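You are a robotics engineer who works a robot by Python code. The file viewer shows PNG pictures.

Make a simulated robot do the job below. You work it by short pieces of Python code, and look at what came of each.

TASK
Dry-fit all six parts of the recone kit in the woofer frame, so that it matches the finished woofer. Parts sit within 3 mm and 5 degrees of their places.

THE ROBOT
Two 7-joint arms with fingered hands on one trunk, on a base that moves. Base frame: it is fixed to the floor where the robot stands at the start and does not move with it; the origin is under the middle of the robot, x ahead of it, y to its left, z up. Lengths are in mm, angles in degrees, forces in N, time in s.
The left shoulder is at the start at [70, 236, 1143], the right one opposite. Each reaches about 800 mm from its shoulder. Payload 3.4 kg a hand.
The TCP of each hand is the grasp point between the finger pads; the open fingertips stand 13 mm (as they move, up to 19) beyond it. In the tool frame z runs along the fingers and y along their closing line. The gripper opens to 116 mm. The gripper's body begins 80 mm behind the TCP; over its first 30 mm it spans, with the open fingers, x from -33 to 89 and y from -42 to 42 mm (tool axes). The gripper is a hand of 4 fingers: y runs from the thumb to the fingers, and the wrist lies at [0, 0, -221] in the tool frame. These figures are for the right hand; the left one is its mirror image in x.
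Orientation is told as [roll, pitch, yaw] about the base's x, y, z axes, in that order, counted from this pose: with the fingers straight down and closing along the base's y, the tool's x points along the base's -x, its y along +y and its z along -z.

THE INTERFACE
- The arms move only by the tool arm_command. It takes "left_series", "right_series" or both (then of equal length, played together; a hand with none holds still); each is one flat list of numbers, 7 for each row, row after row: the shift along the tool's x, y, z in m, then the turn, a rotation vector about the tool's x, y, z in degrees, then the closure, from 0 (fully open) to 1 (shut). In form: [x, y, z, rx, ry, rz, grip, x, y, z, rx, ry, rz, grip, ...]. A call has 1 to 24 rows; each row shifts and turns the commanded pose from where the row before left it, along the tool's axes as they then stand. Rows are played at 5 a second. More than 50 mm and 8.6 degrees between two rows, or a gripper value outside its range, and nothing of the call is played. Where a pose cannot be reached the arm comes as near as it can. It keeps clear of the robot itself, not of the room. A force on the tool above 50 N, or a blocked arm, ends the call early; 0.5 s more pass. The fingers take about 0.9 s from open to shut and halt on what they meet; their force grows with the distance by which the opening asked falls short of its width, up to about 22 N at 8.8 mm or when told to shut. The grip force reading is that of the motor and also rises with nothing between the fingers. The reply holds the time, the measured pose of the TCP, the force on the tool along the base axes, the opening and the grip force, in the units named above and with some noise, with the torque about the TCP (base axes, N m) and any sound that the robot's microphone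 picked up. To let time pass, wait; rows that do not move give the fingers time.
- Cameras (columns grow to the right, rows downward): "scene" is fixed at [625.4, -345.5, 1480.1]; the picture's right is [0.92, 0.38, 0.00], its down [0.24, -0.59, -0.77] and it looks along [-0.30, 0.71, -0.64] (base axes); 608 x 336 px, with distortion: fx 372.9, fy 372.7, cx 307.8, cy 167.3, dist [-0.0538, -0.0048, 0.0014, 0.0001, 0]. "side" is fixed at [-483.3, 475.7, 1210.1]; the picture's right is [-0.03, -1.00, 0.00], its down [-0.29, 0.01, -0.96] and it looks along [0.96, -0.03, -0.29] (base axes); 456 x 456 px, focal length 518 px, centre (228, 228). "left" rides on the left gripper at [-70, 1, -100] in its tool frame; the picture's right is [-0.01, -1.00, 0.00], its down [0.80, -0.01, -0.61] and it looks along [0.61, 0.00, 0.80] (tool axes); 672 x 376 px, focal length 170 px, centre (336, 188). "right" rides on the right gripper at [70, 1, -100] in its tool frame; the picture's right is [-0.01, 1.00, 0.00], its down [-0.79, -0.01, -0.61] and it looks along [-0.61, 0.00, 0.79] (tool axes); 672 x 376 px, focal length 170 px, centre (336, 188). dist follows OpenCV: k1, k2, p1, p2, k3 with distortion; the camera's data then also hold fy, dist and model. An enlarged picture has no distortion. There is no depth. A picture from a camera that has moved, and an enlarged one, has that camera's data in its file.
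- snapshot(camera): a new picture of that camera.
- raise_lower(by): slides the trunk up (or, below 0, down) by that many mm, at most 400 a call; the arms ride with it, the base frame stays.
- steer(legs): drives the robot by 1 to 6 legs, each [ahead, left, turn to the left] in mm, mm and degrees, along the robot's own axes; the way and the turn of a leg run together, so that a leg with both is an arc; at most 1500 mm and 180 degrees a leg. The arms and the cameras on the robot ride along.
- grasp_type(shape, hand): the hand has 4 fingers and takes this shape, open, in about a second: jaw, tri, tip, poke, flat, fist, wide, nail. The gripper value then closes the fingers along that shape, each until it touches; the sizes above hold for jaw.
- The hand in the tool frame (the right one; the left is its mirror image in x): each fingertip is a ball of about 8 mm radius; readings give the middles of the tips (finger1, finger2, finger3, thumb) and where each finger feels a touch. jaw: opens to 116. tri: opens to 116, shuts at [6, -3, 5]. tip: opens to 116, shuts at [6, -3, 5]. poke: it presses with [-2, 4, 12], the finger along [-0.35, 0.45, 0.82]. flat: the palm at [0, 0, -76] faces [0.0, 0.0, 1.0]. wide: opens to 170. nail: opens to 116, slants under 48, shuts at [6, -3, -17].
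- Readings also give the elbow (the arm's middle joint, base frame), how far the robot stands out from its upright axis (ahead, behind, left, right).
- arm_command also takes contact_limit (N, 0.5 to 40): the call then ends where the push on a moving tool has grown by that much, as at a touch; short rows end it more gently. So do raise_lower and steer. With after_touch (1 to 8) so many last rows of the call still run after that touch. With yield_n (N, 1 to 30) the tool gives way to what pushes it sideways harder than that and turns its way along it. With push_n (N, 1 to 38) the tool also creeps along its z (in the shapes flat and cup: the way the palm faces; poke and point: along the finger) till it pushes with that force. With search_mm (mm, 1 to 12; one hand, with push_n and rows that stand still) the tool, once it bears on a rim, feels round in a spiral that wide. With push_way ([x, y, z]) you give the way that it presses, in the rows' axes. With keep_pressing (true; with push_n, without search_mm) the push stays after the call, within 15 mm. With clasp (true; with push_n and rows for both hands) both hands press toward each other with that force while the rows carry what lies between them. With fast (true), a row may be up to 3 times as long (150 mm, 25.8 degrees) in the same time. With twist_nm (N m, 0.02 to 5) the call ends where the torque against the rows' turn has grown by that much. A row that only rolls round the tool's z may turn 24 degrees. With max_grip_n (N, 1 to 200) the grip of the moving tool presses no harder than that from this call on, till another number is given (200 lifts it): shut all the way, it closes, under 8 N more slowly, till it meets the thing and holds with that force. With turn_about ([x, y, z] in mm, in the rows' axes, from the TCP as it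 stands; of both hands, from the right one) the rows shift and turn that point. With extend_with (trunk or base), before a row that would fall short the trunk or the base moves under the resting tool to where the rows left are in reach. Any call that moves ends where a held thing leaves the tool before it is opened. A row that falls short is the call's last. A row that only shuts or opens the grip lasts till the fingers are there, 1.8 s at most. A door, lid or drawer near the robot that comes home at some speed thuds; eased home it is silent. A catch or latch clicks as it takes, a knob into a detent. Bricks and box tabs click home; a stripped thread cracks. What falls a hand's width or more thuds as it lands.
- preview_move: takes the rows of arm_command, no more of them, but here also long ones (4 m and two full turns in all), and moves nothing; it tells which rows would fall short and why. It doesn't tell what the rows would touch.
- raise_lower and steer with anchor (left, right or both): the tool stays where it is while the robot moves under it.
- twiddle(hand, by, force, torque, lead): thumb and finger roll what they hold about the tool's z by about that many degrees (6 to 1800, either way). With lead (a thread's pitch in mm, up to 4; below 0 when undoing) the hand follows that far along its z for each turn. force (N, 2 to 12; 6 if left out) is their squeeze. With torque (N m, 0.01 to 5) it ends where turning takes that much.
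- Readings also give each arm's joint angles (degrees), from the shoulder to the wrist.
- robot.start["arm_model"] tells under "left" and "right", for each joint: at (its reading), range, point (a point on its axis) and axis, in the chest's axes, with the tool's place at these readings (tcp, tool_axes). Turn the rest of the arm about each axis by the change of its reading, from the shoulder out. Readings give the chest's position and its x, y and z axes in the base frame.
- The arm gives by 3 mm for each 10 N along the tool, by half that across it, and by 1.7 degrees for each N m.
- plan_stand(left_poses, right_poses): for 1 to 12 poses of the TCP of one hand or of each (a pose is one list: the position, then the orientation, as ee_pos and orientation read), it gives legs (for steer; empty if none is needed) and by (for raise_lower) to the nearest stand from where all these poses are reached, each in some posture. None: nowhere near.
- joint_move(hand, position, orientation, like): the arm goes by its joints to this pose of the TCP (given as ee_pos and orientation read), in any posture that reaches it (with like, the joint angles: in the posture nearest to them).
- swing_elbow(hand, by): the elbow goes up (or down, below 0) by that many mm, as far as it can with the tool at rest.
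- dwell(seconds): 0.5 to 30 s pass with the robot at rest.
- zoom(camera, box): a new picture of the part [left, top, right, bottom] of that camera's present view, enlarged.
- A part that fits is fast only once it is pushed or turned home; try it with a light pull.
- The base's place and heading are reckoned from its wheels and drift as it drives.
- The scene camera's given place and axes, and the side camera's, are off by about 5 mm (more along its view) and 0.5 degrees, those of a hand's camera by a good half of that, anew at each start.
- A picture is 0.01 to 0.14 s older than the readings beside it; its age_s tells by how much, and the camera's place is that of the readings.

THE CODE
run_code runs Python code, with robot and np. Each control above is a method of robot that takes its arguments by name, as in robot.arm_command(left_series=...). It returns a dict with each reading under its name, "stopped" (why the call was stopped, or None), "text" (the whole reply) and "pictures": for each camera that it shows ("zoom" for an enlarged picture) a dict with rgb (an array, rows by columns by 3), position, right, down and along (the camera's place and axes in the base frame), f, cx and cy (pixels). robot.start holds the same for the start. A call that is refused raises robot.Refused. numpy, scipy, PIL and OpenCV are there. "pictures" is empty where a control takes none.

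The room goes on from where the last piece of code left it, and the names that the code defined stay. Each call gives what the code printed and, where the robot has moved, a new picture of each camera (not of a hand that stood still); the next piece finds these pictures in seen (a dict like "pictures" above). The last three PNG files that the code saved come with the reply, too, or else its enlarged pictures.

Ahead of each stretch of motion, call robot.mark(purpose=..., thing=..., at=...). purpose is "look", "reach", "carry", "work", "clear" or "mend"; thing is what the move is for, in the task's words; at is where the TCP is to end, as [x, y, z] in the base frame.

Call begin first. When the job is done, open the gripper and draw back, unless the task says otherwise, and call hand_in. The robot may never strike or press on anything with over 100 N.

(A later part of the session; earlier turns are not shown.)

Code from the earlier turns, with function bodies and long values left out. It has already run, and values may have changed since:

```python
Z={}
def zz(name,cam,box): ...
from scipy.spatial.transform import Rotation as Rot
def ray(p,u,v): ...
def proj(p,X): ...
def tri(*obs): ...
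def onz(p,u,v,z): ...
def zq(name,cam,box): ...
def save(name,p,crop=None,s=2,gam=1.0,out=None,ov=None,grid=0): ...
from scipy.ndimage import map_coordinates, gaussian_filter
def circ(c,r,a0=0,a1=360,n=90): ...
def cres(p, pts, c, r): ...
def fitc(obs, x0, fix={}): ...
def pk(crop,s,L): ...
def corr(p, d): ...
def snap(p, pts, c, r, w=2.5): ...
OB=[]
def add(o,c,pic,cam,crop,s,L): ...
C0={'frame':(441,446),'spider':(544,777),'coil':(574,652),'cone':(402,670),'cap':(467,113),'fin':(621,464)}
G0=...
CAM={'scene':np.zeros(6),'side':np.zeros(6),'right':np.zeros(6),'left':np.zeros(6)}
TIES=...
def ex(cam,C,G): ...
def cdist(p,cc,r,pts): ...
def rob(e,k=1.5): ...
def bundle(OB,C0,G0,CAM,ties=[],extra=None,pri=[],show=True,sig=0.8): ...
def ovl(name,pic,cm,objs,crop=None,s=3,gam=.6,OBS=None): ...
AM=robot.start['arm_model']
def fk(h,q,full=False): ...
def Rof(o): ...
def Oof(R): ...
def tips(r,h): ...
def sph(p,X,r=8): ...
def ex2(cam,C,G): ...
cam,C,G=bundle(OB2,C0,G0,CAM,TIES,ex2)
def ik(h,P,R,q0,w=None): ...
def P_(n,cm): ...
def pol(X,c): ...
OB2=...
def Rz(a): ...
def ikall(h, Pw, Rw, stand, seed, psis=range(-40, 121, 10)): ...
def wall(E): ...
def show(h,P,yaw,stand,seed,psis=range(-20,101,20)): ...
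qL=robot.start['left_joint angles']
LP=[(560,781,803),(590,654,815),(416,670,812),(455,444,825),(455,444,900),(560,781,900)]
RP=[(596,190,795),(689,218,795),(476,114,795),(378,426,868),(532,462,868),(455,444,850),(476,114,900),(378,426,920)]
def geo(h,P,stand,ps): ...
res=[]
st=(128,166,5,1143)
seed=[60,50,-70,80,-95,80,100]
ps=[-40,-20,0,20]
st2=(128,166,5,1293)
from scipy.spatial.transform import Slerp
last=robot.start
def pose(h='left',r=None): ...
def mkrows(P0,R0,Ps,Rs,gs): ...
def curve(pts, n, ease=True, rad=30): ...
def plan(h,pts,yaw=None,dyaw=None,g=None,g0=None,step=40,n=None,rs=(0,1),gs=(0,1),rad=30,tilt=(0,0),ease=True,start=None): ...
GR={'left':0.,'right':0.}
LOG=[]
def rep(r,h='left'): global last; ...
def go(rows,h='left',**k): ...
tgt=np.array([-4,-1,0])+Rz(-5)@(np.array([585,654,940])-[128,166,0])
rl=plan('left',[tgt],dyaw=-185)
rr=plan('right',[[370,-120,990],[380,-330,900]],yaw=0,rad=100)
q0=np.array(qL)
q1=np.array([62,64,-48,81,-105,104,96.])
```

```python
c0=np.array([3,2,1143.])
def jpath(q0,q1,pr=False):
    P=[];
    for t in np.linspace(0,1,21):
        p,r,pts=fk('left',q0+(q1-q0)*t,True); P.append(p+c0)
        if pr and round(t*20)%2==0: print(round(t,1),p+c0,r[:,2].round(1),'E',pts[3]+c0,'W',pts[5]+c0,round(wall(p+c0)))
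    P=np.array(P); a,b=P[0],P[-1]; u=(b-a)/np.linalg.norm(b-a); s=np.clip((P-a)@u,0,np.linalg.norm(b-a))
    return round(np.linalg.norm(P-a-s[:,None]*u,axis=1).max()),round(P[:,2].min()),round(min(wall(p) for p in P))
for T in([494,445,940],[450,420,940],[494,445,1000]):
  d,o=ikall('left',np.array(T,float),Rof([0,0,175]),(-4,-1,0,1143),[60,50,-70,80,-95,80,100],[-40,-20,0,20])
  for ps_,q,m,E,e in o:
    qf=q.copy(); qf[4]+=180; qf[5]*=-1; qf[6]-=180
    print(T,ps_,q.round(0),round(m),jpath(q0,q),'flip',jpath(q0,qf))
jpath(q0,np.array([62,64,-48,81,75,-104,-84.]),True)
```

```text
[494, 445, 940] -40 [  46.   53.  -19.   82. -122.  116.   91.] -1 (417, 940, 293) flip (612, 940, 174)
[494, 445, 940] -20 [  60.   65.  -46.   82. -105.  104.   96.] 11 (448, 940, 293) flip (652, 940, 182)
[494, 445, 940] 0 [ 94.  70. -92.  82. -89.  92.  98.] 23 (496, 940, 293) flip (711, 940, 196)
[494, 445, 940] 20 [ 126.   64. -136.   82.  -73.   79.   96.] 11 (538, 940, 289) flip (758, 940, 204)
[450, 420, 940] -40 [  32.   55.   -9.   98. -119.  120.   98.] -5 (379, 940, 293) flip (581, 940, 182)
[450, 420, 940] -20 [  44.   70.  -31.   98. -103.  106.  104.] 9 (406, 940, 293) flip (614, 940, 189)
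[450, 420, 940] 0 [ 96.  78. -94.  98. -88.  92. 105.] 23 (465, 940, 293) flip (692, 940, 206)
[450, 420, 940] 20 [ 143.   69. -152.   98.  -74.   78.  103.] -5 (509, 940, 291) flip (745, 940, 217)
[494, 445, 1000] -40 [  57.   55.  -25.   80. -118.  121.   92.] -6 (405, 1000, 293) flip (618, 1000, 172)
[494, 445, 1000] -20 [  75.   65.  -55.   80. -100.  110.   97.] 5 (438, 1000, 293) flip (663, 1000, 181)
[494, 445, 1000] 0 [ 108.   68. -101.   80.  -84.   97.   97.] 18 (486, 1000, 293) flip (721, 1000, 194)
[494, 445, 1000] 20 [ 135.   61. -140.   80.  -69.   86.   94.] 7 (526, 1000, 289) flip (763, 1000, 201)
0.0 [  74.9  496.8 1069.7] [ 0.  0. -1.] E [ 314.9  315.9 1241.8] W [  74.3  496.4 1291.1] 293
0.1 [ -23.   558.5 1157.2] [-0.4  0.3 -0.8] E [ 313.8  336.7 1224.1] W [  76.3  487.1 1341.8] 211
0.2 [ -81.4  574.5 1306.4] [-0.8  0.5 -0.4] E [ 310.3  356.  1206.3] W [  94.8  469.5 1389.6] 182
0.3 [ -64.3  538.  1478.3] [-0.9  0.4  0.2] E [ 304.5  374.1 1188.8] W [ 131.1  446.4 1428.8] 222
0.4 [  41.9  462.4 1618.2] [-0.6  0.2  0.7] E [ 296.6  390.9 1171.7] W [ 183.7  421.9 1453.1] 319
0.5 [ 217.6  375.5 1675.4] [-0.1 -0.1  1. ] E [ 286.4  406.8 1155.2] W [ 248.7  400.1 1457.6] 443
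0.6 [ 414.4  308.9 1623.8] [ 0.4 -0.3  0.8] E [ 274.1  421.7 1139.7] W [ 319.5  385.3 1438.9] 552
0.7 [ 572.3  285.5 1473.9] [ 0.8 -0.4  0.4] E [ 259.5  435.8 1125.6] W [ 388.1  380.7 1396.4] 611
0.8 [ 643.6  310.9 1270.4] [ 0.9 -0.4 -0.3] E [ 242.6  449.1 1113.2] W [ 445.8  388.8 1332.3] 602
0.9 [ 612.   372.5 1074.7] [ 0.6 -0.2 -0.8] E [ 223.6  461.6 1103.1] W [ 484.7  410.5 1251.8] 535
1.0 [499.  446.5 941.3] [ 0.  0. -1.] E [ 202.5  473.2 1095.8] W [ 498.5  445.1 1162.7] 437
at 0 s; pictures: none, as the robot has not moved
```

```python
from scipy.optimize import minimize
lo,hi=np.array(AM['left']['range']).T
def bez(q0,a,b,q1,n=25):
    t=np.linspace(0,1,n)[:,None]; return (1-t)**3*q0+3*t*(1-t)**2*a+3*t*t*(1-t)*b+t**3*q1
def fkb(Q):
    m=AM['left']; n=len(Q); R=np.tile(np.eye(3),(n,1,1)); t=np.zeros((n,3)); pts=[]
    for i in range(7):
        a=np.array(m['axis'][i]);a=a/np.linalg.norm(a); p=np.array(m['point'][i]); pts.append(R@p+t)
        Ri=Rot.from_rotvec(np.radians(Q[:,i]-m['at'][i])[:,None]*a).as_matrix()
        t=t+np.einsum('nij,nj->ni',R,p-Ri@p); R=R@Ri
    return R@np.array(m['tcp'])+t+c0,R@np.array(m['tool_axes']).T,np.array(pts)+c0
def cost(x,q1,pr=False):
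    Q=bez(q0,x[:7],x[7:],q1); P,R,pts=fkb(Q)
    dl=np.linalg.norm(np.diff(P,axis=0),axis=1); dr=np.degrees(Rot.from_matrix(np.transpose(R[:-1],(0,2,1))@R[1:]).magnitude())
    dq=np.linalg.norm(np.diff(Q,axis=0),axis=1)
    w=(np.array([220,831])-P[:,:2])@Rz(13)[:2,1]; bw=(np.array([627,897])-P[:,:2])@Rz(13)[:2,0]
    pen=np.sum(np.maximum(0,230-w)**2)+np.sum(np.maximum(0,160-bw)**2)+np.sum(np.maximum(0,np.where(P[:,0]>230,935,800)-P[:,2])**2)+np.sum(np.maximum(0,330-np.hypot(P[:,0],P[:,1]))**2)
    pen+=20*np.sum(np.maximum(0,lo+8-Q)**2+np.maximum(0,Q-hi+8)**2)
    if pr:
        print('len',dl.sum().round(),'rot',dr.sum().round(),'dq',dq.sum().round(),'pen',round(pen))
        for i in range(0,25,2): print(Q[i].round(0),P[i].round(0),R[i][:,2].round(1),'E',pts[3][i].round(0))
    return np.sqrt(24*np.sum(dl**2))+2*np.sqrt(24*np.sum(dr**2))+1.0*np.sqrt(24*np.sum(dq**2))+pen*.05
best={}
rng=np.random.default_rng(0)
for nm,q1 in(('same',np.array([60,65,-46,82,-105,104,96.])),('flip',np.array([60,65,-46,82,75,-104,-84.]))):
    bs=None
    for k in range(6):
        x0=np.r_[q0+(q1-q0)/3,q0+(q1-q0)*2/3]+(rng.normal(0,40,14) if k else 0)
        s=minimize(cost,x0,args=(q1,),method='BFGS',options=dict(maxiter=120))
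        if bs is None or s.fun<bs.fun: bs=s
    best[nm]=(bs.x,q1); print(nm,bs.fun); cost(bs.x,q1,True)
```

```text
same 1546.8518251448534
len 520.0 rot 334.0 dq 323.0 pen 30
[109.  12.  60. 130.  60.  97. 122.] [  75.  497. 1070.] [ 0.  0. -1.] E [ 315.  316. 1242.]
[ 82.  -1.  58. 120.  48. 100. 130.] [ 107.  488. 1107.] [-0.6 -0.  -0.8] E [ 344.  257. 1121.]
[ 59.  -6.  57. 112.  35. 103. 132.] [ 135.  474. 1118.] [-1.  -0.  -0.3] E [ 314.  231. 1015.]
[ 39.  -6.  57. 103.  22. 105. 131.] [ 164.  465. 1123.] [-1.  -0.1  0.3] E [257. 234. 942.]
[ 24.  -1.  57.  96.   9. 107. 127.] [ 201.  463. 1123.] [-0.7 -0.2  0.7] E [197. 258. 900.]
[ 13.   8.  56.  89.  -5. 107. 120.] [ 248.  462. 1116.] [-0.3 -0.4  0.9] E [146. 298. 886.]
[  6.  19.  54.  83. -19. 108. 112.] [ 301.  458. 1101.] [ 0.1 -0.6  0.8] E [113. 347. 895.]
[  3.  31.  49.  78. -33. 107. 104.] [ 354.  449. 1079.] [ 0.3 -0.8  0.5] E [102. 395. 921.]
[  5.  43.  40.  75. -48. 107.  97.] [ 401.  438. 1052.] [ 0.4 -0.9  0.1] E [109. 435. 957.]
[ 11.  53.  28.  74. -62. 106.  92.] [ 437.  432. 1020.] [ 0.3 -0.9 -0.3] E [126. 463. 998.]
[ 23.  61.   9.  75. -77. 106.  89.] [461. 439. 988.] [ 0.2 -0.7 -0.7] E [ 146.  479. 1036.]
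[ 39.  65. -15.  77. -91. 105.  90.] [476. 451. 959.] [ 0.1 -0.4 -0.9] E [ 168.  483. 1068.]
[  60.   65.  -46.   82. -105.  104.   96.] [494. 451. 940.] [ 0.  0. -1.] E [ 197.  476. 1094.]
flip 2047.633042021352
len 602.0 rot 416.0 dq 505.0 pen 15
[109.  12.  60. 130.  60.  97. 122.] [  75.  497. 1070.] [ 0.  0. -1.] E [ 315.  316. 1242.]
[ 62.   4.  51. 117.  44. 107. 107.] [ 109.  479. 1127.] [-0.8 -0.  -0.5] E [ 319.  276. 1031.]
[ 23.   1.  46. 111.  32. 106.  92.] [ 142.  460. 1128.] [-0.9 -0.1  0.3] E [198. 261. 901.]
[ -7.   2.  44. 110.  21.  96.  76.] [ 178.  456. 1129.] [-0.5 -0.1  0.9] E [ 60. 268. 870.]
[-28.   7.  45. 113.  14.  79.  59.] [ 238.  462. 1122.] [ 0.2 -0.1  1. ] E [-39. 292. 897.]
[-42.  15.  46. 119.  10.  56.  42.] [ 313.  468. 1100.] [ 0.6 -0.1  0.8] E [-88. 328. 938.]
[-49.  24.  46. 125.   8.  30.  25.] [ 385.  471. 1072.] [ 0.9 -0.   0.5] E [-96. 369. 969.]
[-47.  35.  44. 130.  10.   1.   8.] [ 445.  468. 1048.] [1.  0.1 0.2] E [-73. 408. 983.]
[-39.  45.  38. 132.  16. -27. -10.] [ 488.  459. 1025.] [ 1.   0.2 -0.1] E [-27. 441. 988.]
[-24.  53.  28. 130.  25. -54. -28.] [512. 446. 995.] [ 0.9  0.2 -0.4] E [ 32. 465. 995.]
[ -2.  60.  11. 122.  38. -76. -47.] [517. 437. 962.] [ 0.7  0.2 -0.7] E [  94.  478. 1013.]
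[ 26.  65. -13. 106.  54. -94. -65.] [505. 438. 937.] [ 0.4  0.2 -0.9] E [ 149.  481. 1045.]
[  60.   65.  -46.   82.   75. -104.  -84.] [494. 451. 940.] [ 0.  0. -1.] E [ 197.  476. 1094.]
at 0 s; pictures: none, as the robot has not moved
```

```python
x,q1=best['same']
Q=bez(q0,x[:7],x[7:],q1,23); P,R,pts=fkb(Q)
P0,R0=pose()
# extra: on to the frame's and the far gasket's places as seen from the stand
def rel(X): return np.array([-4,-1,0])+Rz(-5)@(np.array(X,float)-[128,166,0])
rows=mkrows(P0,R0,list(P[1:])+[rel([455,444,880]),rel([596,190,880])],list(R[1:])+[Rof([0,0,98])]*2,[0]*24)
print(robot.preview_move(left_series=rows)['text'])
```

```text
every row is in reach
left fingertips at the last pose, as now bent (base frame): [[395.0, -9.0, 875.0], [401.0, -47.0, 875.0], [531.0, -29.0, 875.0], [526.0, 9.0, 875.0]]
at 0 s; pictures: scene, side
```

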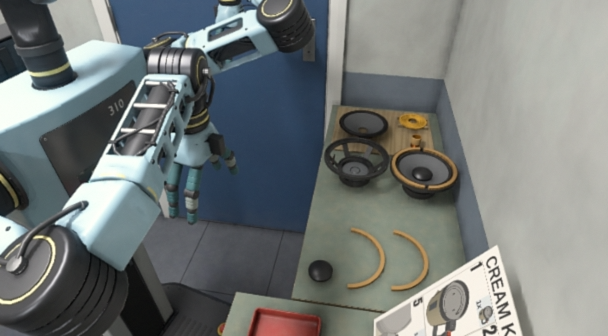

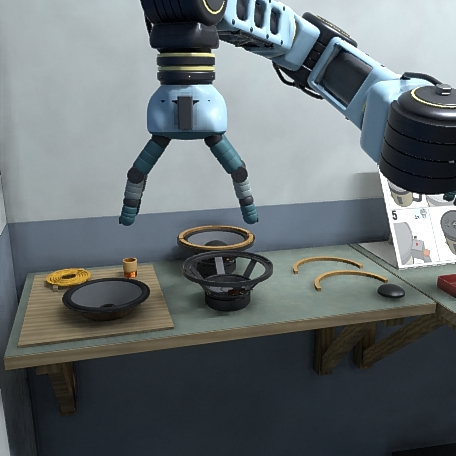

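```python
for nm,ext in (('frame103',[([455,444,880],98)]),('gasket',[([455,444,880],98),([596,190,880],98)]),('frame193',[([455,444,880],188),([596,190,880],278)])):
    n=12
    Ps=[P0+(tgt-P0)*(i+1)/n for i in range(n)]+[rel(a) for a,b in ext]
    Rs=[Rof([0,0,-185*(i+1)/n]) for i in range(n)]+[Rof([0,0,b]) for a,b in ext]
    print(nm,robot.preview_move(left_series=mkrows(P0,R0,Ps,Rs,[0]*len(Ps)))['text'])
```

```text
frame103 left hand would fall short: row 13 (row 13: the arm would meet the robot's body; short by 131.0 mm and 39.0 degrees; another posture of the arm reaches the last pose; with extend_with the robot looks for a place from which the rows are in reach)
left fingertips at the last pose, as now bent (base frame): [[277.0, 256.0, 876.0], [282.0, 218.0, 876.0], [413.0, 237.0, 876.0], [408.0, 274.0, 876.0]]
gasket left hand would fall short: row 13, 14 (row 13: the arm would meet the robot's body; short by 131.0 mm and 39.0 degrees; another posture of the arm reaches the last pose; with extend_with the robot looks for a place from which the rows are in reach)
left fingertips at the last pose, as now bent (base frame): [[395.0, -10.0, 875.0], [400.0, -47.0, 875.0], [531.0, -29.0, 876.0], [526.0, 9.0, 876.0]]
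frame193 left hand would fall short: row 13, 14 (row 13: the arm would meet the robot's body; short by 135.0 mm and 6.0 degrees; another posture of the arm reaches the last pose; with extend_with the robot looks for a place from which the rows are in reach)
left fingertips at the last pose, as now bent (base frame): [[531.0, -29.0, 876.0], [526.0, 9.0, 876.0], [395.0, -10.0, 875.0], [400.0, -47.0, 875.0]]
at 0 s; pictures: scene, side
```

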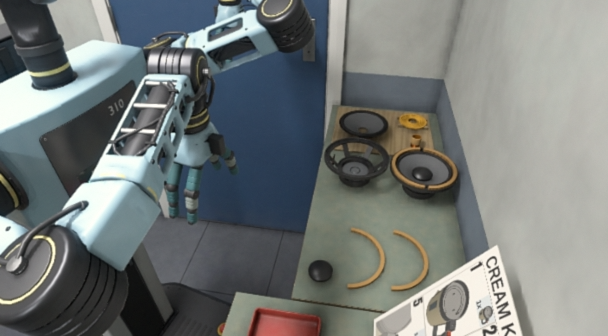

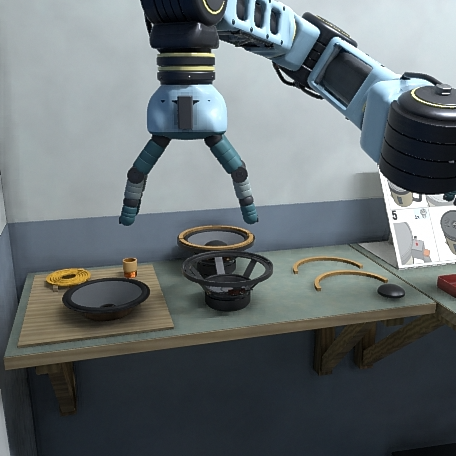

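```python
Q=bez(q0,x[:7],x[7:],q1,400); P,R,pts=fkb(Q)
P0,R0=pose()
tt=np.linspace(0,1,400)[:,None]
P=P+(P0-P[0])*(1-tt)+(tgt-P[-1])*tt
Re=Rof([0,0,175]); e0=Rot.from_matrix(R0@R[0].T).as_rotvec(); e1=Rot.from_matrix(Re@R[-1].T).as_rotvec()
R=Rot.from_rotvec(e0*(1-tt)+e1*tt).as_matrix()@R
dr=np.r_[0,np.cumsum(np.degrees(Rot.from_matrix(np.transpose(R[:-1],(0,2,1))@R[1:]).magnitude()))]
n=41; idx=np.searchsorted(dr,dr[-1]*np.arange(1,n+1)/n-1e-9); idx[-1]=399
Sl=Slerp(dr,Rot.from_matrix(R)); s_=dr[-1]*np.arange(1,n+1)/n; s_[-1]=dr[-1]
Ps=np.stack([np.interp(s_,dr,P[:,k]) for k in range(3)],1); Rs=Sl(s_).as_matrix()
rows=np.array(mkrows(P0,R0,Ps,Rs,[0]*n)).reshape(-1,7)
print(np.linalg.norm(rows[:,:3],axis=1).max()*1000,np.linalg.norm(rows[:,3:6],axis=1).max())
rr=plan('right',[[370,-120,990],[380,-330,900]],yaw=0,rad=100,n=21)
print(robot.preview_move(left_series=rows[:21].ravel().tolist(),right_series=rr)['text'])
robot.mark(purpose='reach',thing='voice coil',at=[590,654,815])
r=robot.arm_command(left_series=rows[:21].ravel().tolist(),right_series=rr); rep(r); print(r['right_ee_pos'],r['right_elbow'])
if r['stopped'] is None and np.linalg.norm(pose()[0]-Ps[20])<10:
    pv=robot.preview_move(left_series=rows[21:].ravel().tolist())['text']; print(pv)
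    if pv.startswith('every'): go(rows[21:].ravel().tolist())
```

```text
20.50659706703078 8.149365361069819
every row is in reach
left fingertips at the last pose, as now bent (base frame): [[209.0, 502.0, 1130.0], [242.0, 516.0, 1145.0], [308.0, 409.0, 1104.0], [276.0, 395.0, 1089.0]]
right fingertips at the last pose, as now bent (base frame): [[361.0, -265.0, 895.0], [399.0, -265.0, 895.0], [399.0, -397.0, 895.0], [361.0, -397.0, 895.0]]
t 5.7 stopped None | pos [258.5, 457.8, 1113.8] [160.1, 22.5, -156.1] F [-0.8, -0.5, -0.6] T [-0.02, 0.04, 0.0] w 115.9 gf 0.1
   tips [[-19.1, 66.4, 4.7], [19.1, 65.9, 4.9], [19.1, -66.5, 5.4], [-19.8, -65.5, 4.9]] q [25.6, 2.0, 70.3, 88.4, -20.8, 111.0, 134.6] elbow [195.4, 272.9, 901.7] wall 538 chest [2.0, -1.6, 1143.2]
    ["left joints allow a turn about the tool's z of: [310.0, -100.0]", "right joints allow a turn about the tool's z of: [220.0, -120.0]"]
[380.1, -330.2, 899.5] [124.9, -502.8, 1133.3]
every row is in reach
left fingertips at the last pose, as now bent (base frame): [[468.0, 380.0, 936.0], [506.0, 377.0, 936.0], [517.0, 508.0, 936.0], [479.0, 511.0, 936.0]]
t 10.2 stopped None | pos [491.7, 442.5, 940.7] [0.0, -0.1, 174.9] F [-0.1, 0.0, -0.1] T [0.03, 0.01, -0.01] w 115.9 gf 0.1
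   tips [[-19.1, 66.4, 4.7], [19.1, 65.9, 4.9], [19.1, -66.5, 5.4], [-19.8, -65.5, 4.9]] q [54.7, 62.7, -37.0, 83.9, -108.6, 108.1, 95.9] elbow [199.6, 473.3, 1076.6] wall 344 chest [2.0, -0.4, 1141.7]
    ["left joints allow a turn about the tool's z of: [270.0, -80.0]"]
at 10 s; pictures: scene, right, left, side
```

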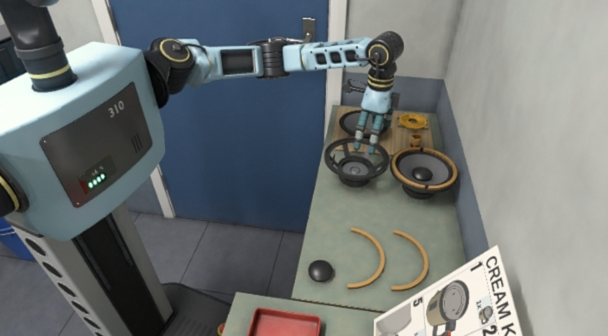

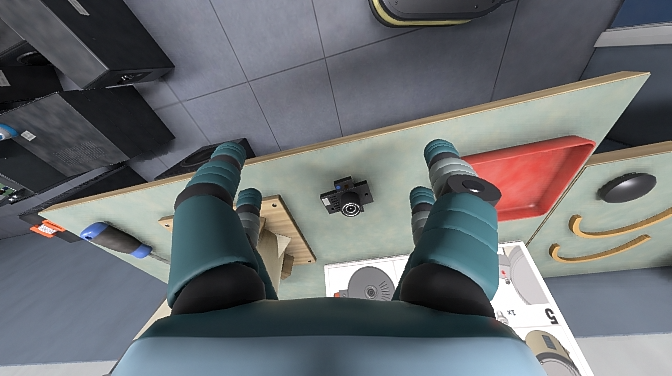

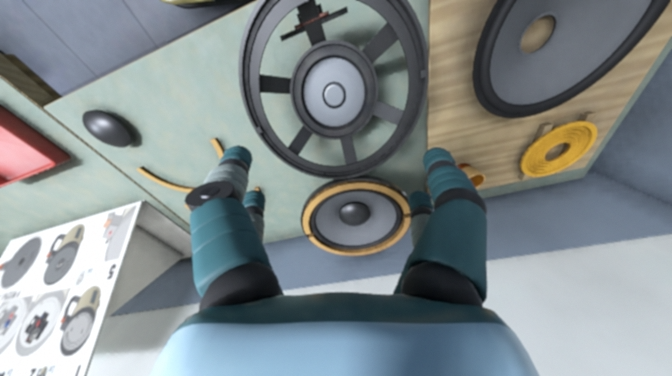

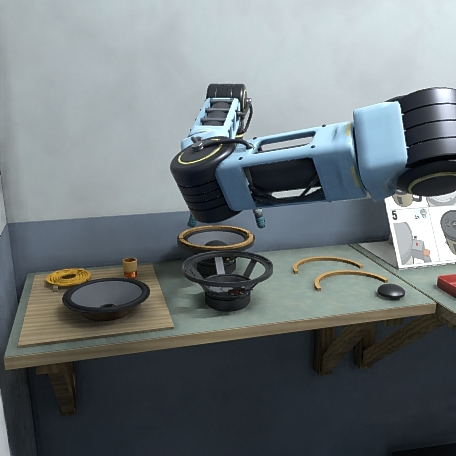

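```python
r0=last
zq('l0_frame','left',[235,0,435,185]); zq('l0_gap','left',[278,35,390,145]); zq('l0_cone','left',[465,0,672,125]); zq('l0_sp','left',[505,110,617,190]); zq('l0_fin','left',[290,170,425,262]); zq('l0_cap','left',[70,95,200,200])
zq('s0_hand','scene',[345,100,405,160])
for k in('l0_frame','l0_gap'): print(k,{a:(b if a!='rgb' else b.shape) for a,b in Z[k].items()})
cam['left']=np.zeros(6)
ovl('a','l0_frame','left',['frame'],[120,0,552,376],3,.6); ovl('b','l0_gap','left',['frame'],[120,0,552,376],3,.6); ovl('c','l0_cone','left',['cone'],None,2,.6)
```

```text
l0_frame {'position': array([ 421.8,  447.8, 1040.8]), 'right': array([0.1, 1. , 0. ]), 'down': array([ 0.8, -0.1,  0.6]), 'along': array([ 0.6, -0. , -0.8]), 'f': 344.8, 'cx': 338.0, 'cy': 382.1, 'age_s': 0.047, 'rgb': (376, 672, 3)}
l0_gap {'position': array([ 421.8,  447.8, 1040.8]), 'right': array([0.1, 1. , 0. ]), 'down': array([ 0.8, -0.1,  0.6]), 'along': array([ 0.6, -0. , -0.8]), 'f': 579.8, 'cx': 342.8, 'cy': 523.0, 'age_s': 0.047, 'rgb': (376, 672, 3)}
at 10 s; pictures: a.png, b.png, c.png
```

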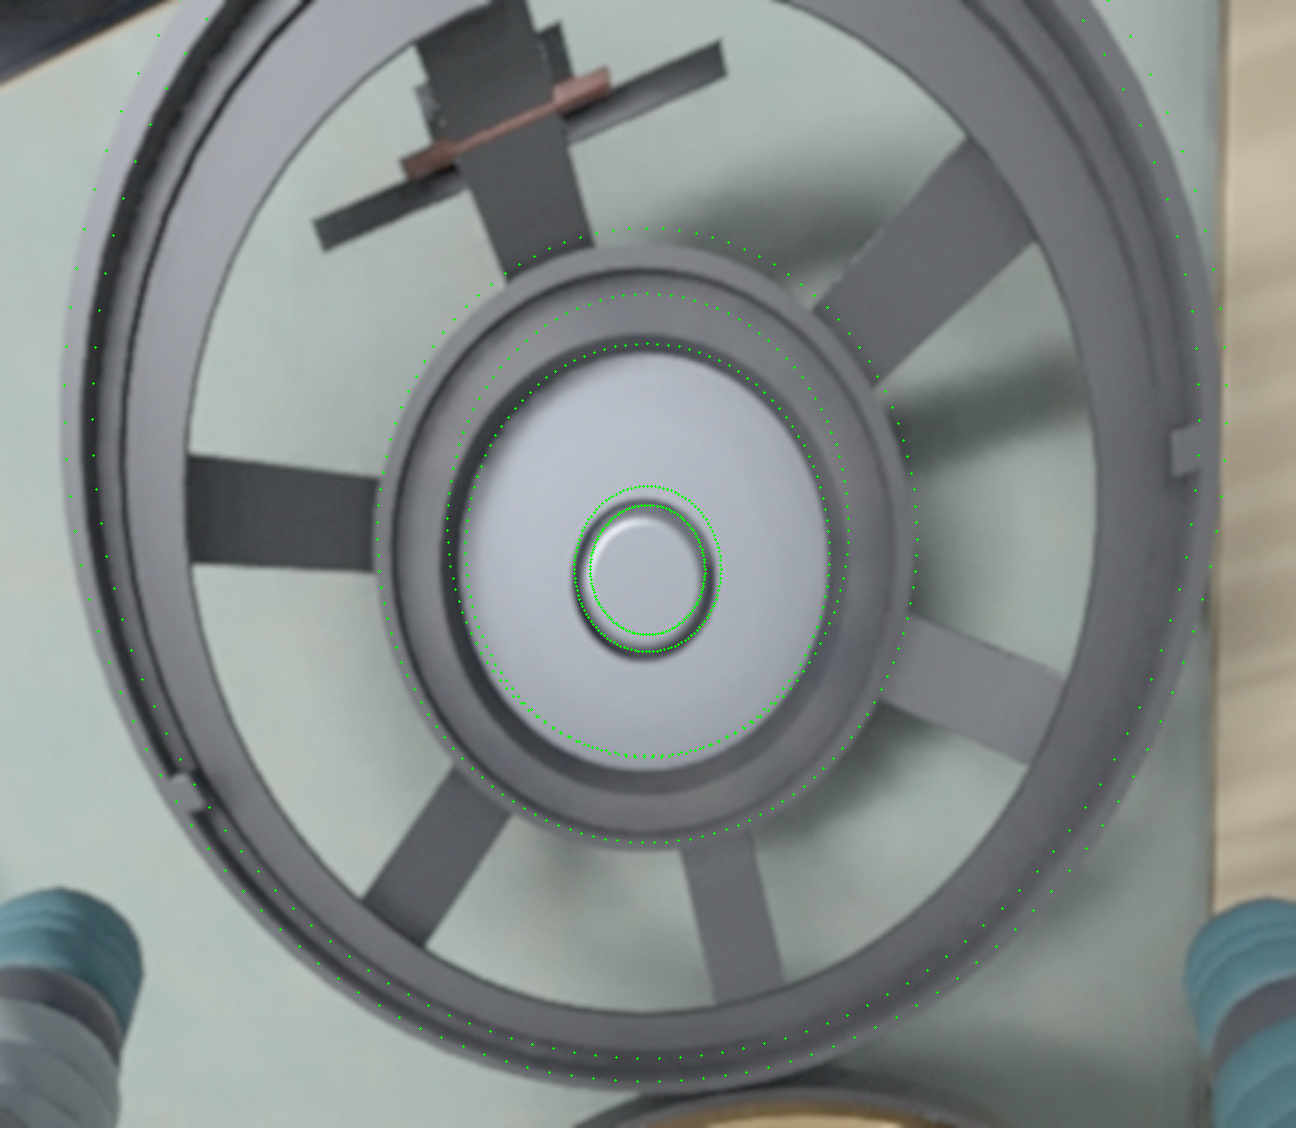

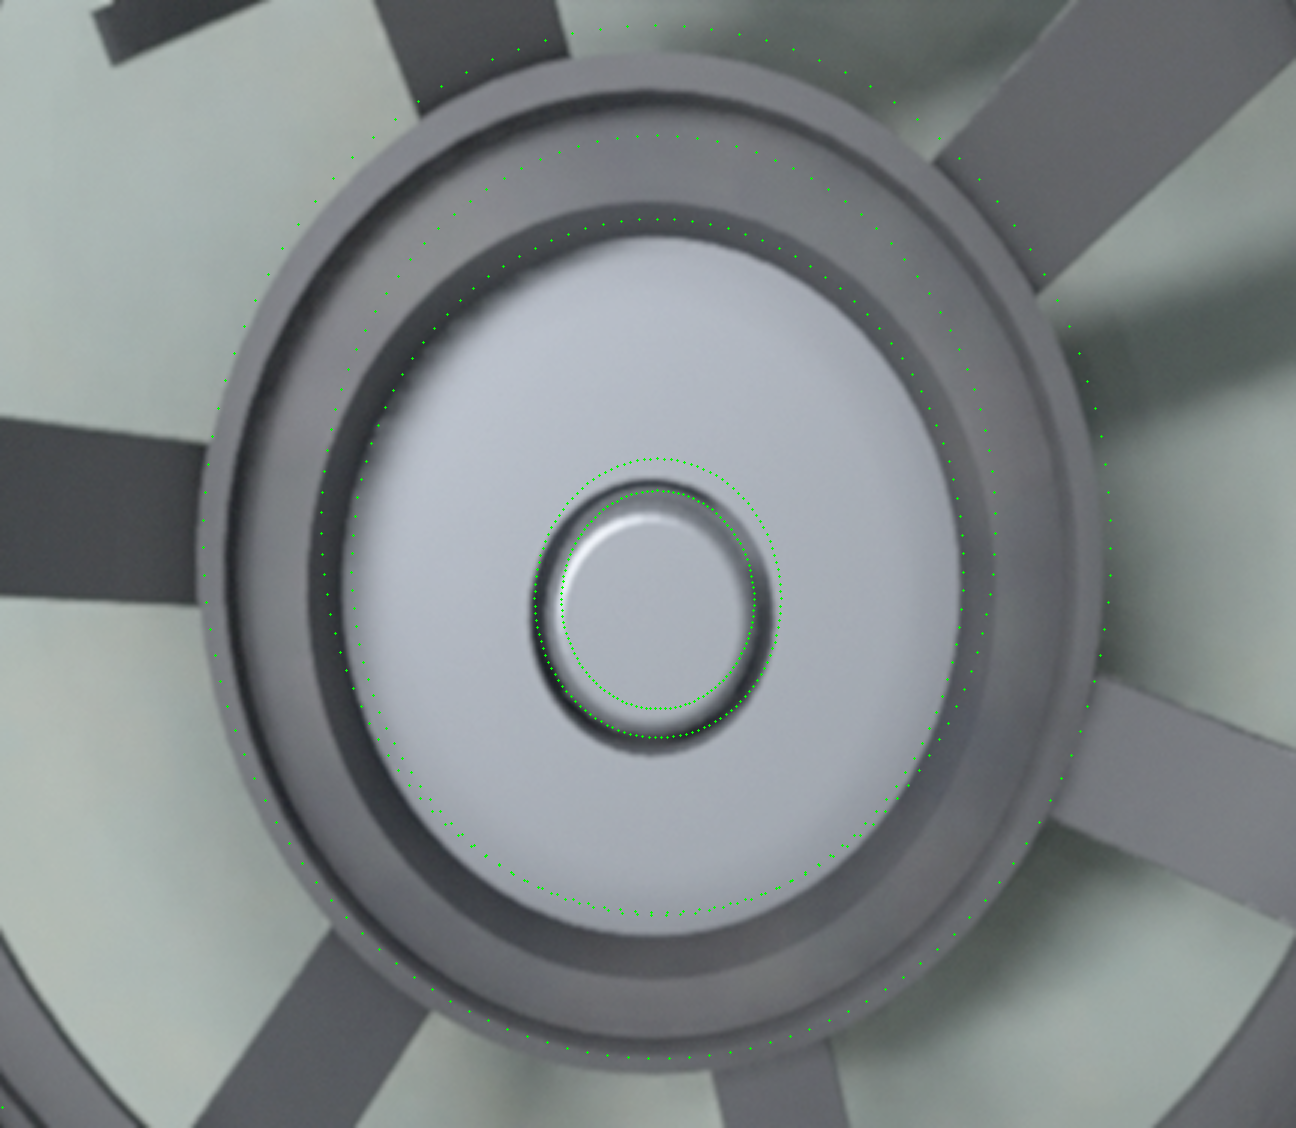

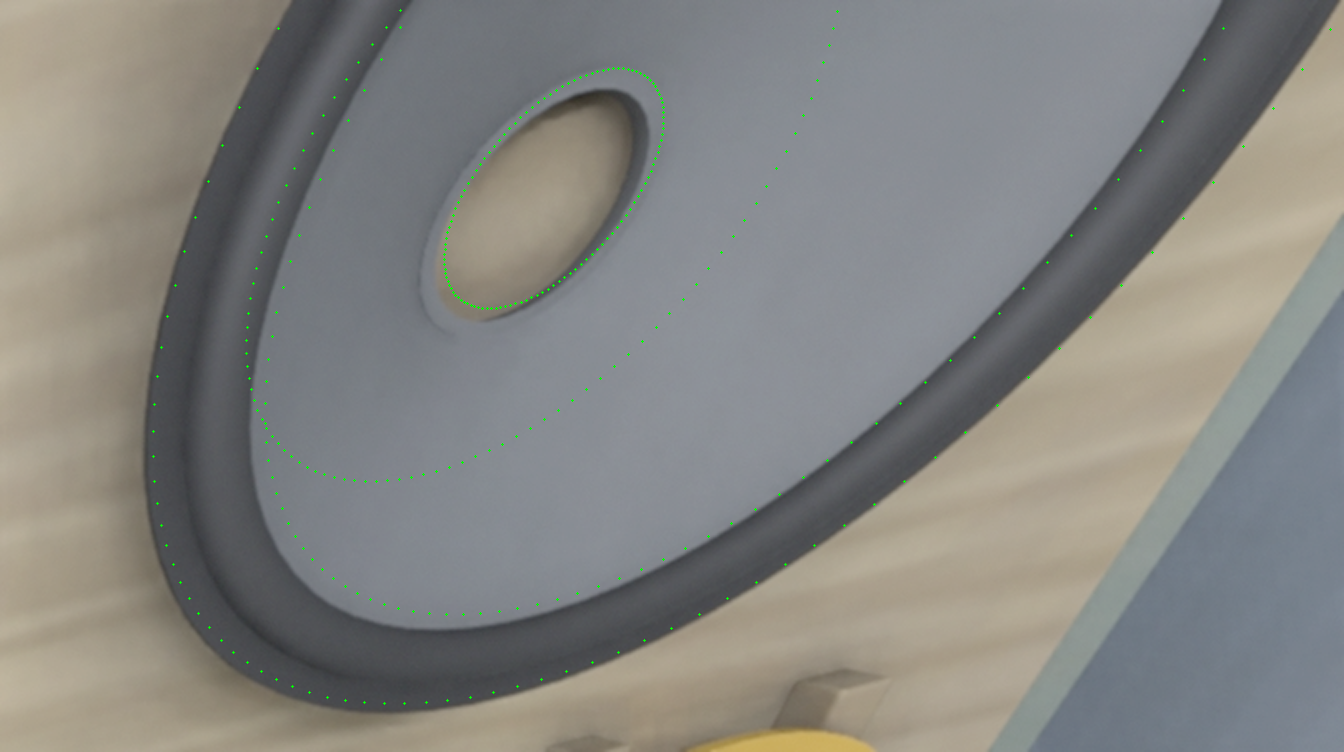

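```python
def edges(p,c,r,w=3,a0=0,a1=360,n=48,pol=0,thr=6,chan=None):
    # edge points near the projected circle; pol=+1: brighter outside, -1: darker outside
    im=p['rgb'].astype(float) if chan is None else chan(p['rgb'].astype(float))[...,None]
    im=gaussian_filter(im,(0.7,0.7,0)); H,W=im.shape[:2]
    X=circ(c,r,a0,a1,n); U=proj(p,X); U2=proj(p,circ(c,r,a0+.2,a1+.2,n)); Uo=proj(p,circ(c,r+.3,a0,a1,n))
    s=np.arange(-w-1,w+1.01,0.1); out=[]
    for q,q2,qo in zip(U,U2,Uo):
        if not(w+3<q[0]<W-w-3 and w+3<q[1]<H-w-3): continue
        t=(q2-q)/np.linalg.norm(q2-q); nn=np.array([t[1],-t[0]]); nn*=np.sign(nn@(qo-q))
        prof=0
        for k in(-2,-1,0,1,2):
            xy=q[None]+s[:,None]*nn+k*t-0.5
            prof=prof+np.stack([map_coordinates(im[...,ch],[xy[:,1],xy[:,0]],order=1,mode='nearest') for ch in range(im.shape[2])],1)/5
        d=prof[20:]-prof[:-20]; g=np.linalg.norm(d,axis=1)/np.sqrt(d.shape[1]) if pol==0 else pol*d.mean(1); sm=(s[20:]+s[:-20])/2
        i=g.argmax()
        if g[i]>thr and 0<i<len(g)-1: out.append(q+nn*sm[i])
    return np.array(out).reshape(-1,2)
N=len(OB)
add('frame','gap','l0_gap','left',[120,0],3,[(653,478),(530,615),(650,756),(776,615),(565,520),(740,520),(565,712),(738,712)])
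add('frame','plate','l0_gap','left',[120,0],3,[(653,236),(344,590),(650,936),(959,590)])
add('frame','splip','l0_gap','left',[120,0],3,[(653,52),(197,560),(650,1074),(1103,570)])
add('frame','rim','l0_frame','left',[120,0],3,[(60,440),(650,1091),(1222,440),(165,0),(1105,0)])
add('cone','out','l0_cone','left',[0,0],2,[(145,460),(380,712),(250,85),(800,555),(1200,180),(200,632)])
add('cone','in','l0_cone','left',[0,0],2,[(251,440),(435,629),(800,480),(1160,95),(330,130)])
add('cone','hole','l0_cone','left',[0,0],2,[(608,88),(649,135),(480,321),(437,277),(585,263),(505,140)])
OB3=OB2+OB[N:]
C0.update(g1=(518.5,172.9),g2=(611.3,203.5)); 
for g in('g1','g2'): G0.update({(g,'out'):(790,83.3),(g,'in'):(790,75),(g,'outlow'):(782,83.3)})
for g in('g1','g2'): TIES+=[((g,'out'),(g,'in'),0,0,.05),((g,'out'),(g,'outlow'),1,0,.05),((g,'outlow'),('cap','bot'),0,0,.3),((g,'out'),('fin','gout'),1,0,.1),((g,'in'),('fin','gin'),1,0,.1)]
TIES.append((('g1','out'),('g2','out'),0,0,.05))
cam,C,G=bundle(OB3,C0,G0,CAM,TIES,ex2,show=False)
print(cam,C)
zq('l0_tipA','left',[205,135,275,205]); zq('l0_tipB','left',[400,135,470,205])
TT=np.array([[-19,66,5],[19,66,5],[19,-66,5],[-19,-66,5.]])
T0=np.array(r0['left_ee_pos'])+TT@Rof(r0['left_orientation']).T
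for nm,pic in(('a','l0_tipA'),('b','l0_tipB')):
    save(nm,Z[pic],[130,0,540,376],2,.7,grid=20,ov=[(sph(Z[pic],X),(255,0,0)) for X in T0]+[(sph(P_(pic,'left'),X),(0,255,0)) for X in T0])
ovl('c','s_g','scene',['g1','g2'],[80,0,520,333],3,.8,OB3)
```

```text
{'scene': array([ 2.4,  1. ,  0.8, -0.2,  0.6,  0.1]), 'side': array([ 3.5, -1.4,  0.9,  0.2, -0.2,  0.2]), 'right': array([-0., -0.,  0., -0., -0., -0.]), 'left': array([-0.9, -0.7,  1. ,  0.3,  0.4,  0.2])} {'frame': array([455.6, 444.6]), 'spider': array([561.2, 781.7]), 'coil': array([590.5, 654.4]), 'cone': array([416.9, 670.9]), 'cap': array([476.1, 114.2]), 'fin': array([633.1, 464.7]), 'g1': array([519.1, 173.5]), 'g2': array([611.2, 204.3])}
at 10 s; pictures: a.png, b.png, c.png
```

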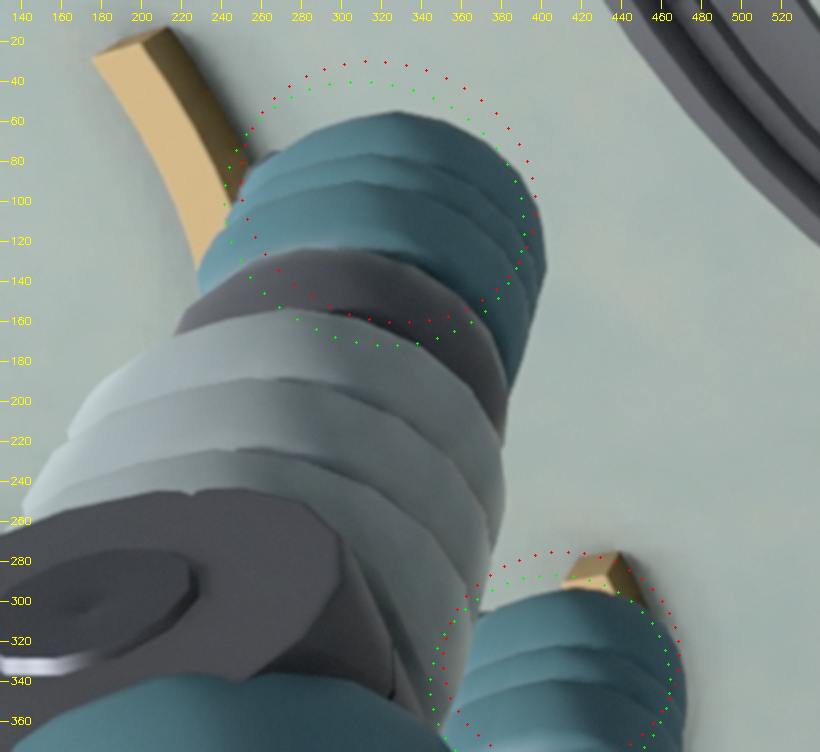

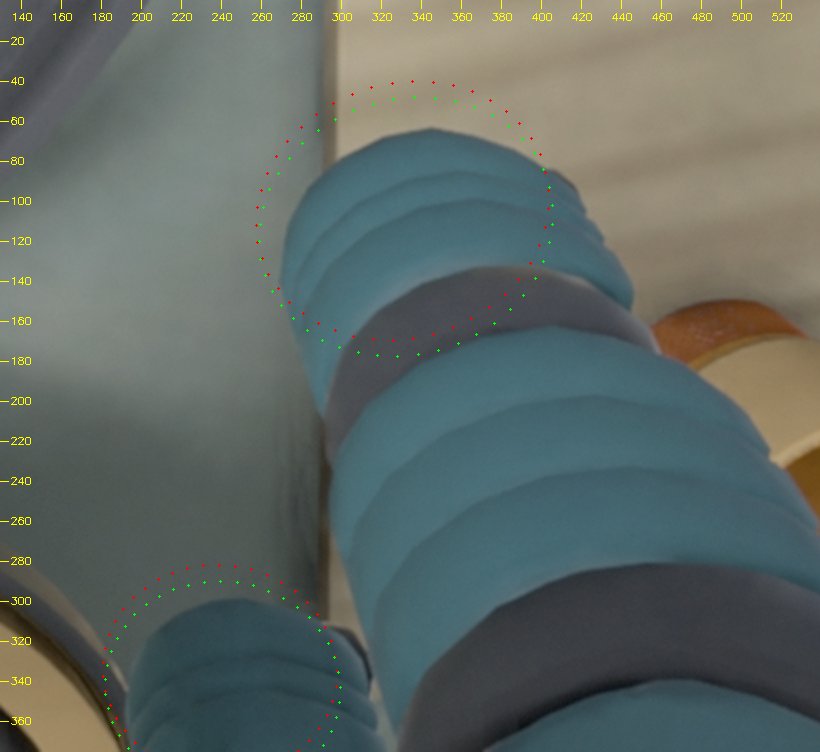

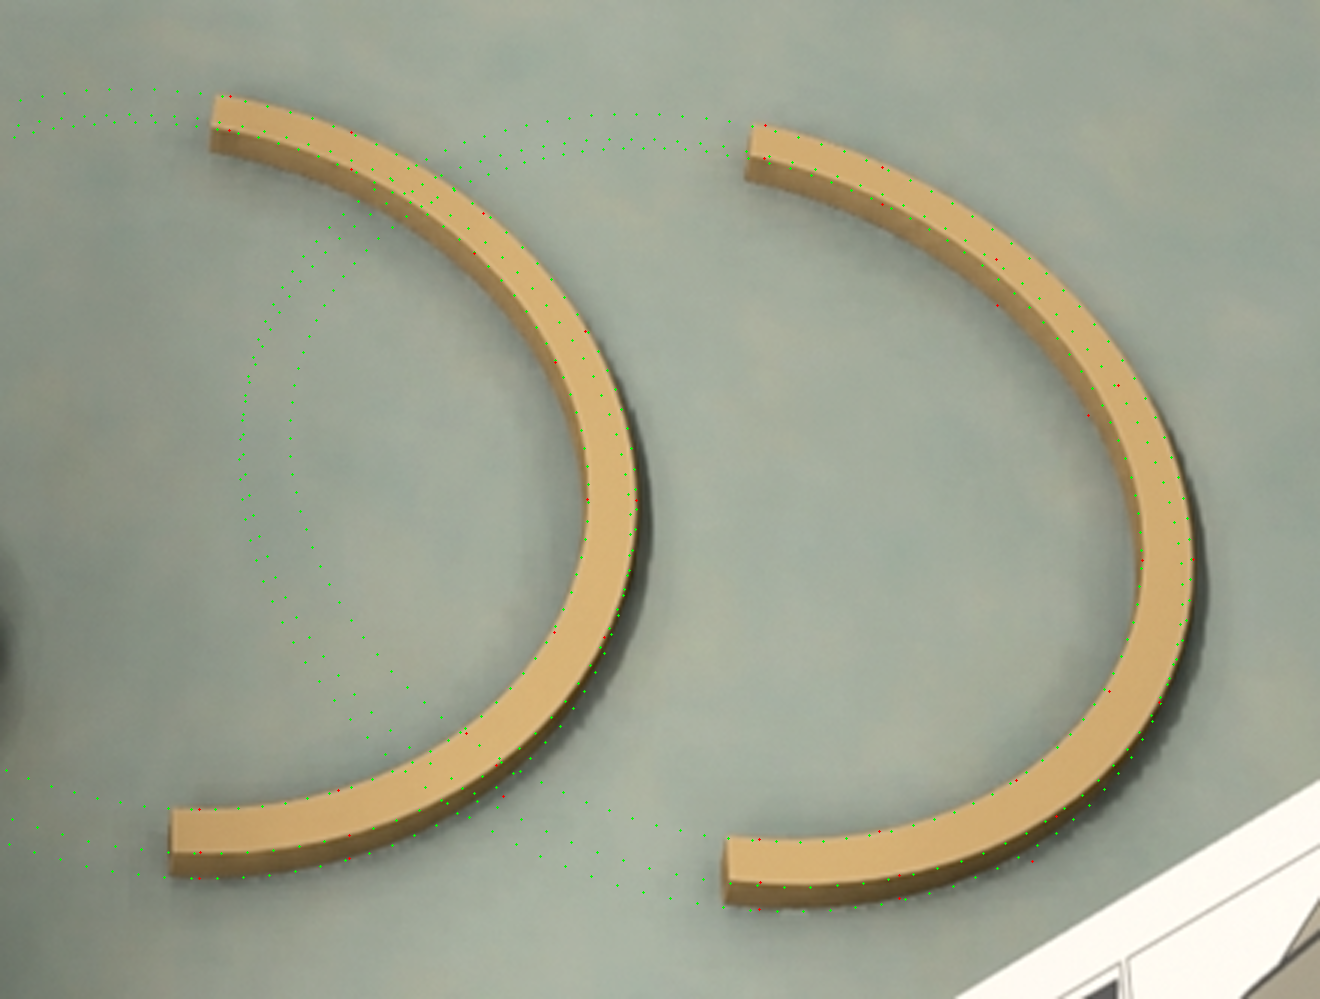

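```python
TIPOBS=[('l0_tipA',T0[np.argmin(np.linalg.norm(proj(Z['l0_tipA'],T0)-(322,110),axis=1))],pk([130,0],2,[(397,111),(300,140),(470,130),(520,175),(541,232)])),
('l0_tipA',T0[np.argmin(np.linalg.norm(proj(Z['l0_tipA'],T0)-(410,340),axis=1))],pk([130,0],2,[(600,588),(520,597),(660,615),(682,662)])),
('l0_tipB',T0[np.argmin(np.linalg.norm(proj(Z['l0_tipB'],T0)-(335,110),axis=1))],pk([130,0],2,[(432,128),(360,150),(305,195),(282,260),(510,147)])),
('l0_tipB',T0[np.argmin(np.linalg.norm(proj(Z['l0_tipB'],T0)-(240,345),axis=1))],pk([130,0],2,[(240,599),(170,615),(133,670),(300,612)]))]
print(last['robot x, y, heading'])
x_,y_,h_=last['robot x, y, heading']
# an arc leg: the mean heading is half the turn
d=Rz(-2.5)@np.array([128-x_,166-y_,0]); print(d)
robot.mark(purpose='reach',thing='voice coil',at=[590,654,815])
r=robot.steer(legs=[[float(d[0]),float(d[1]),5.0]]); rep(r); print(r['robot x, y, heading'],r['right_ee_pos'],r['right_elbow'])
```

```text
[-4.2, -0.9, 0.0]
[139.4 161.    0. ]
t 12.3 stopped None | pos [582.7, 647.5, 940.3] [0.2, -0.1, 179.9] F [0.4, -0.1, -0.8] T [0.03, 0.01, 0.02] w 115.9 gf 0.0
   tips [[-19.1, 66.4, 4.7], [19.1, 65.9, 4.9], [19.1, -66.5, 5.4], [-19.8, -65.5, 4.9]] q [54.7, 62.6, -36.9, 83.6, -108.5, 108.1, 95.7] elbow [287.3, 650.3, 1076.7] wall 191 chest [132.8, 163.9, 1140.6]
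[132.1, 164.1, 4.8] [536.4, -134.7, 900.1] [297.3, -330.2, 1132.0]
at 12 s; pictures: scene, right, left, side
```

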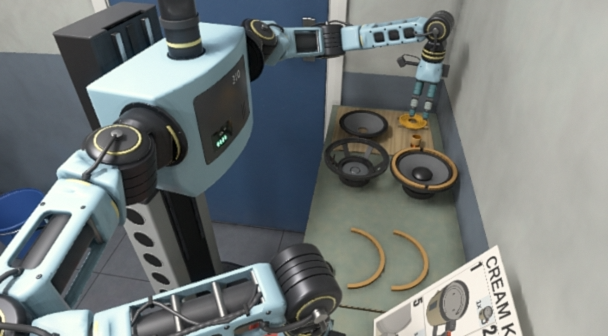

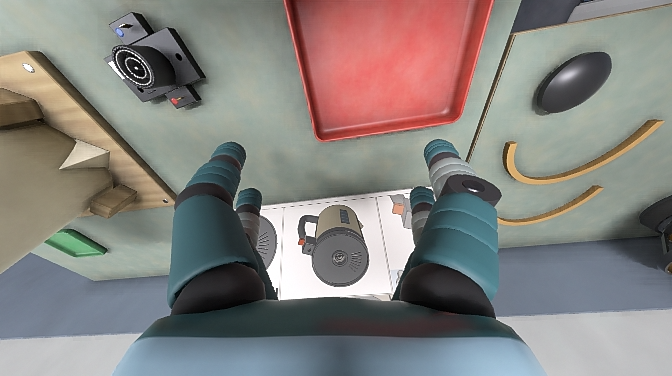

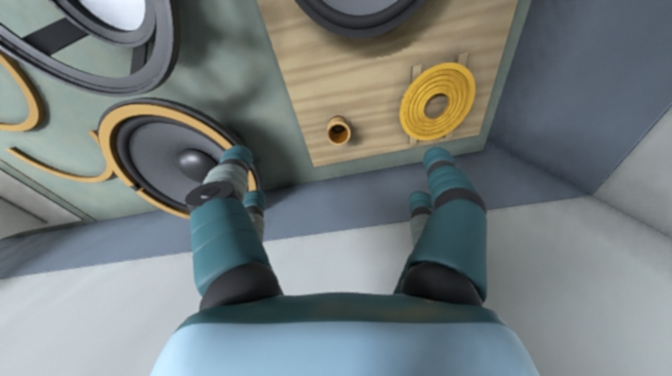

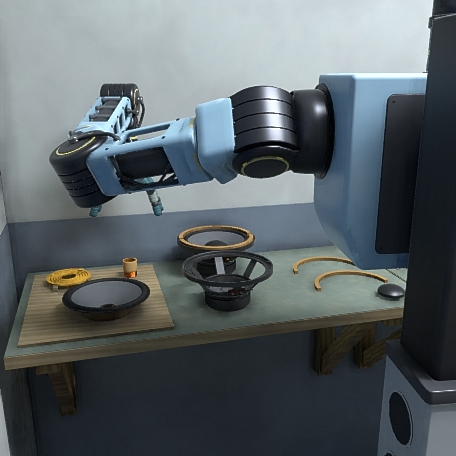

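```python
r1=last
zq('l1_coil','left',[305,100,375,160]); zq('l1_sp','left',[380,45,500,150]); zq('l1_frame','left',[0,0,200,112]); zq('l1_fin','left',[85,85,275,225]); zq('l1_cone','left',[285,0,435,60])
zq('s1_hand','scene',[400,85,445,130]); zq('d1_hand','side',[85,165,170,235])
ovl('a','l1_coil','left',['coil'],None,2,.8); ovl('b','l1_sp','left',['spider'],None,2,.8)
T1=np.array(r1['left_ee_pos'])+TT@Rof(r1['left_orientation']).T
save('c',Z['s1_hand'],None,2,.7,grid=20,ov=[(sph(P_('s1_hand','scene'),X),(0,255,0)) for X in T1])
```

```text
at 12 s; pictures: a.png, b.png, c.png
```

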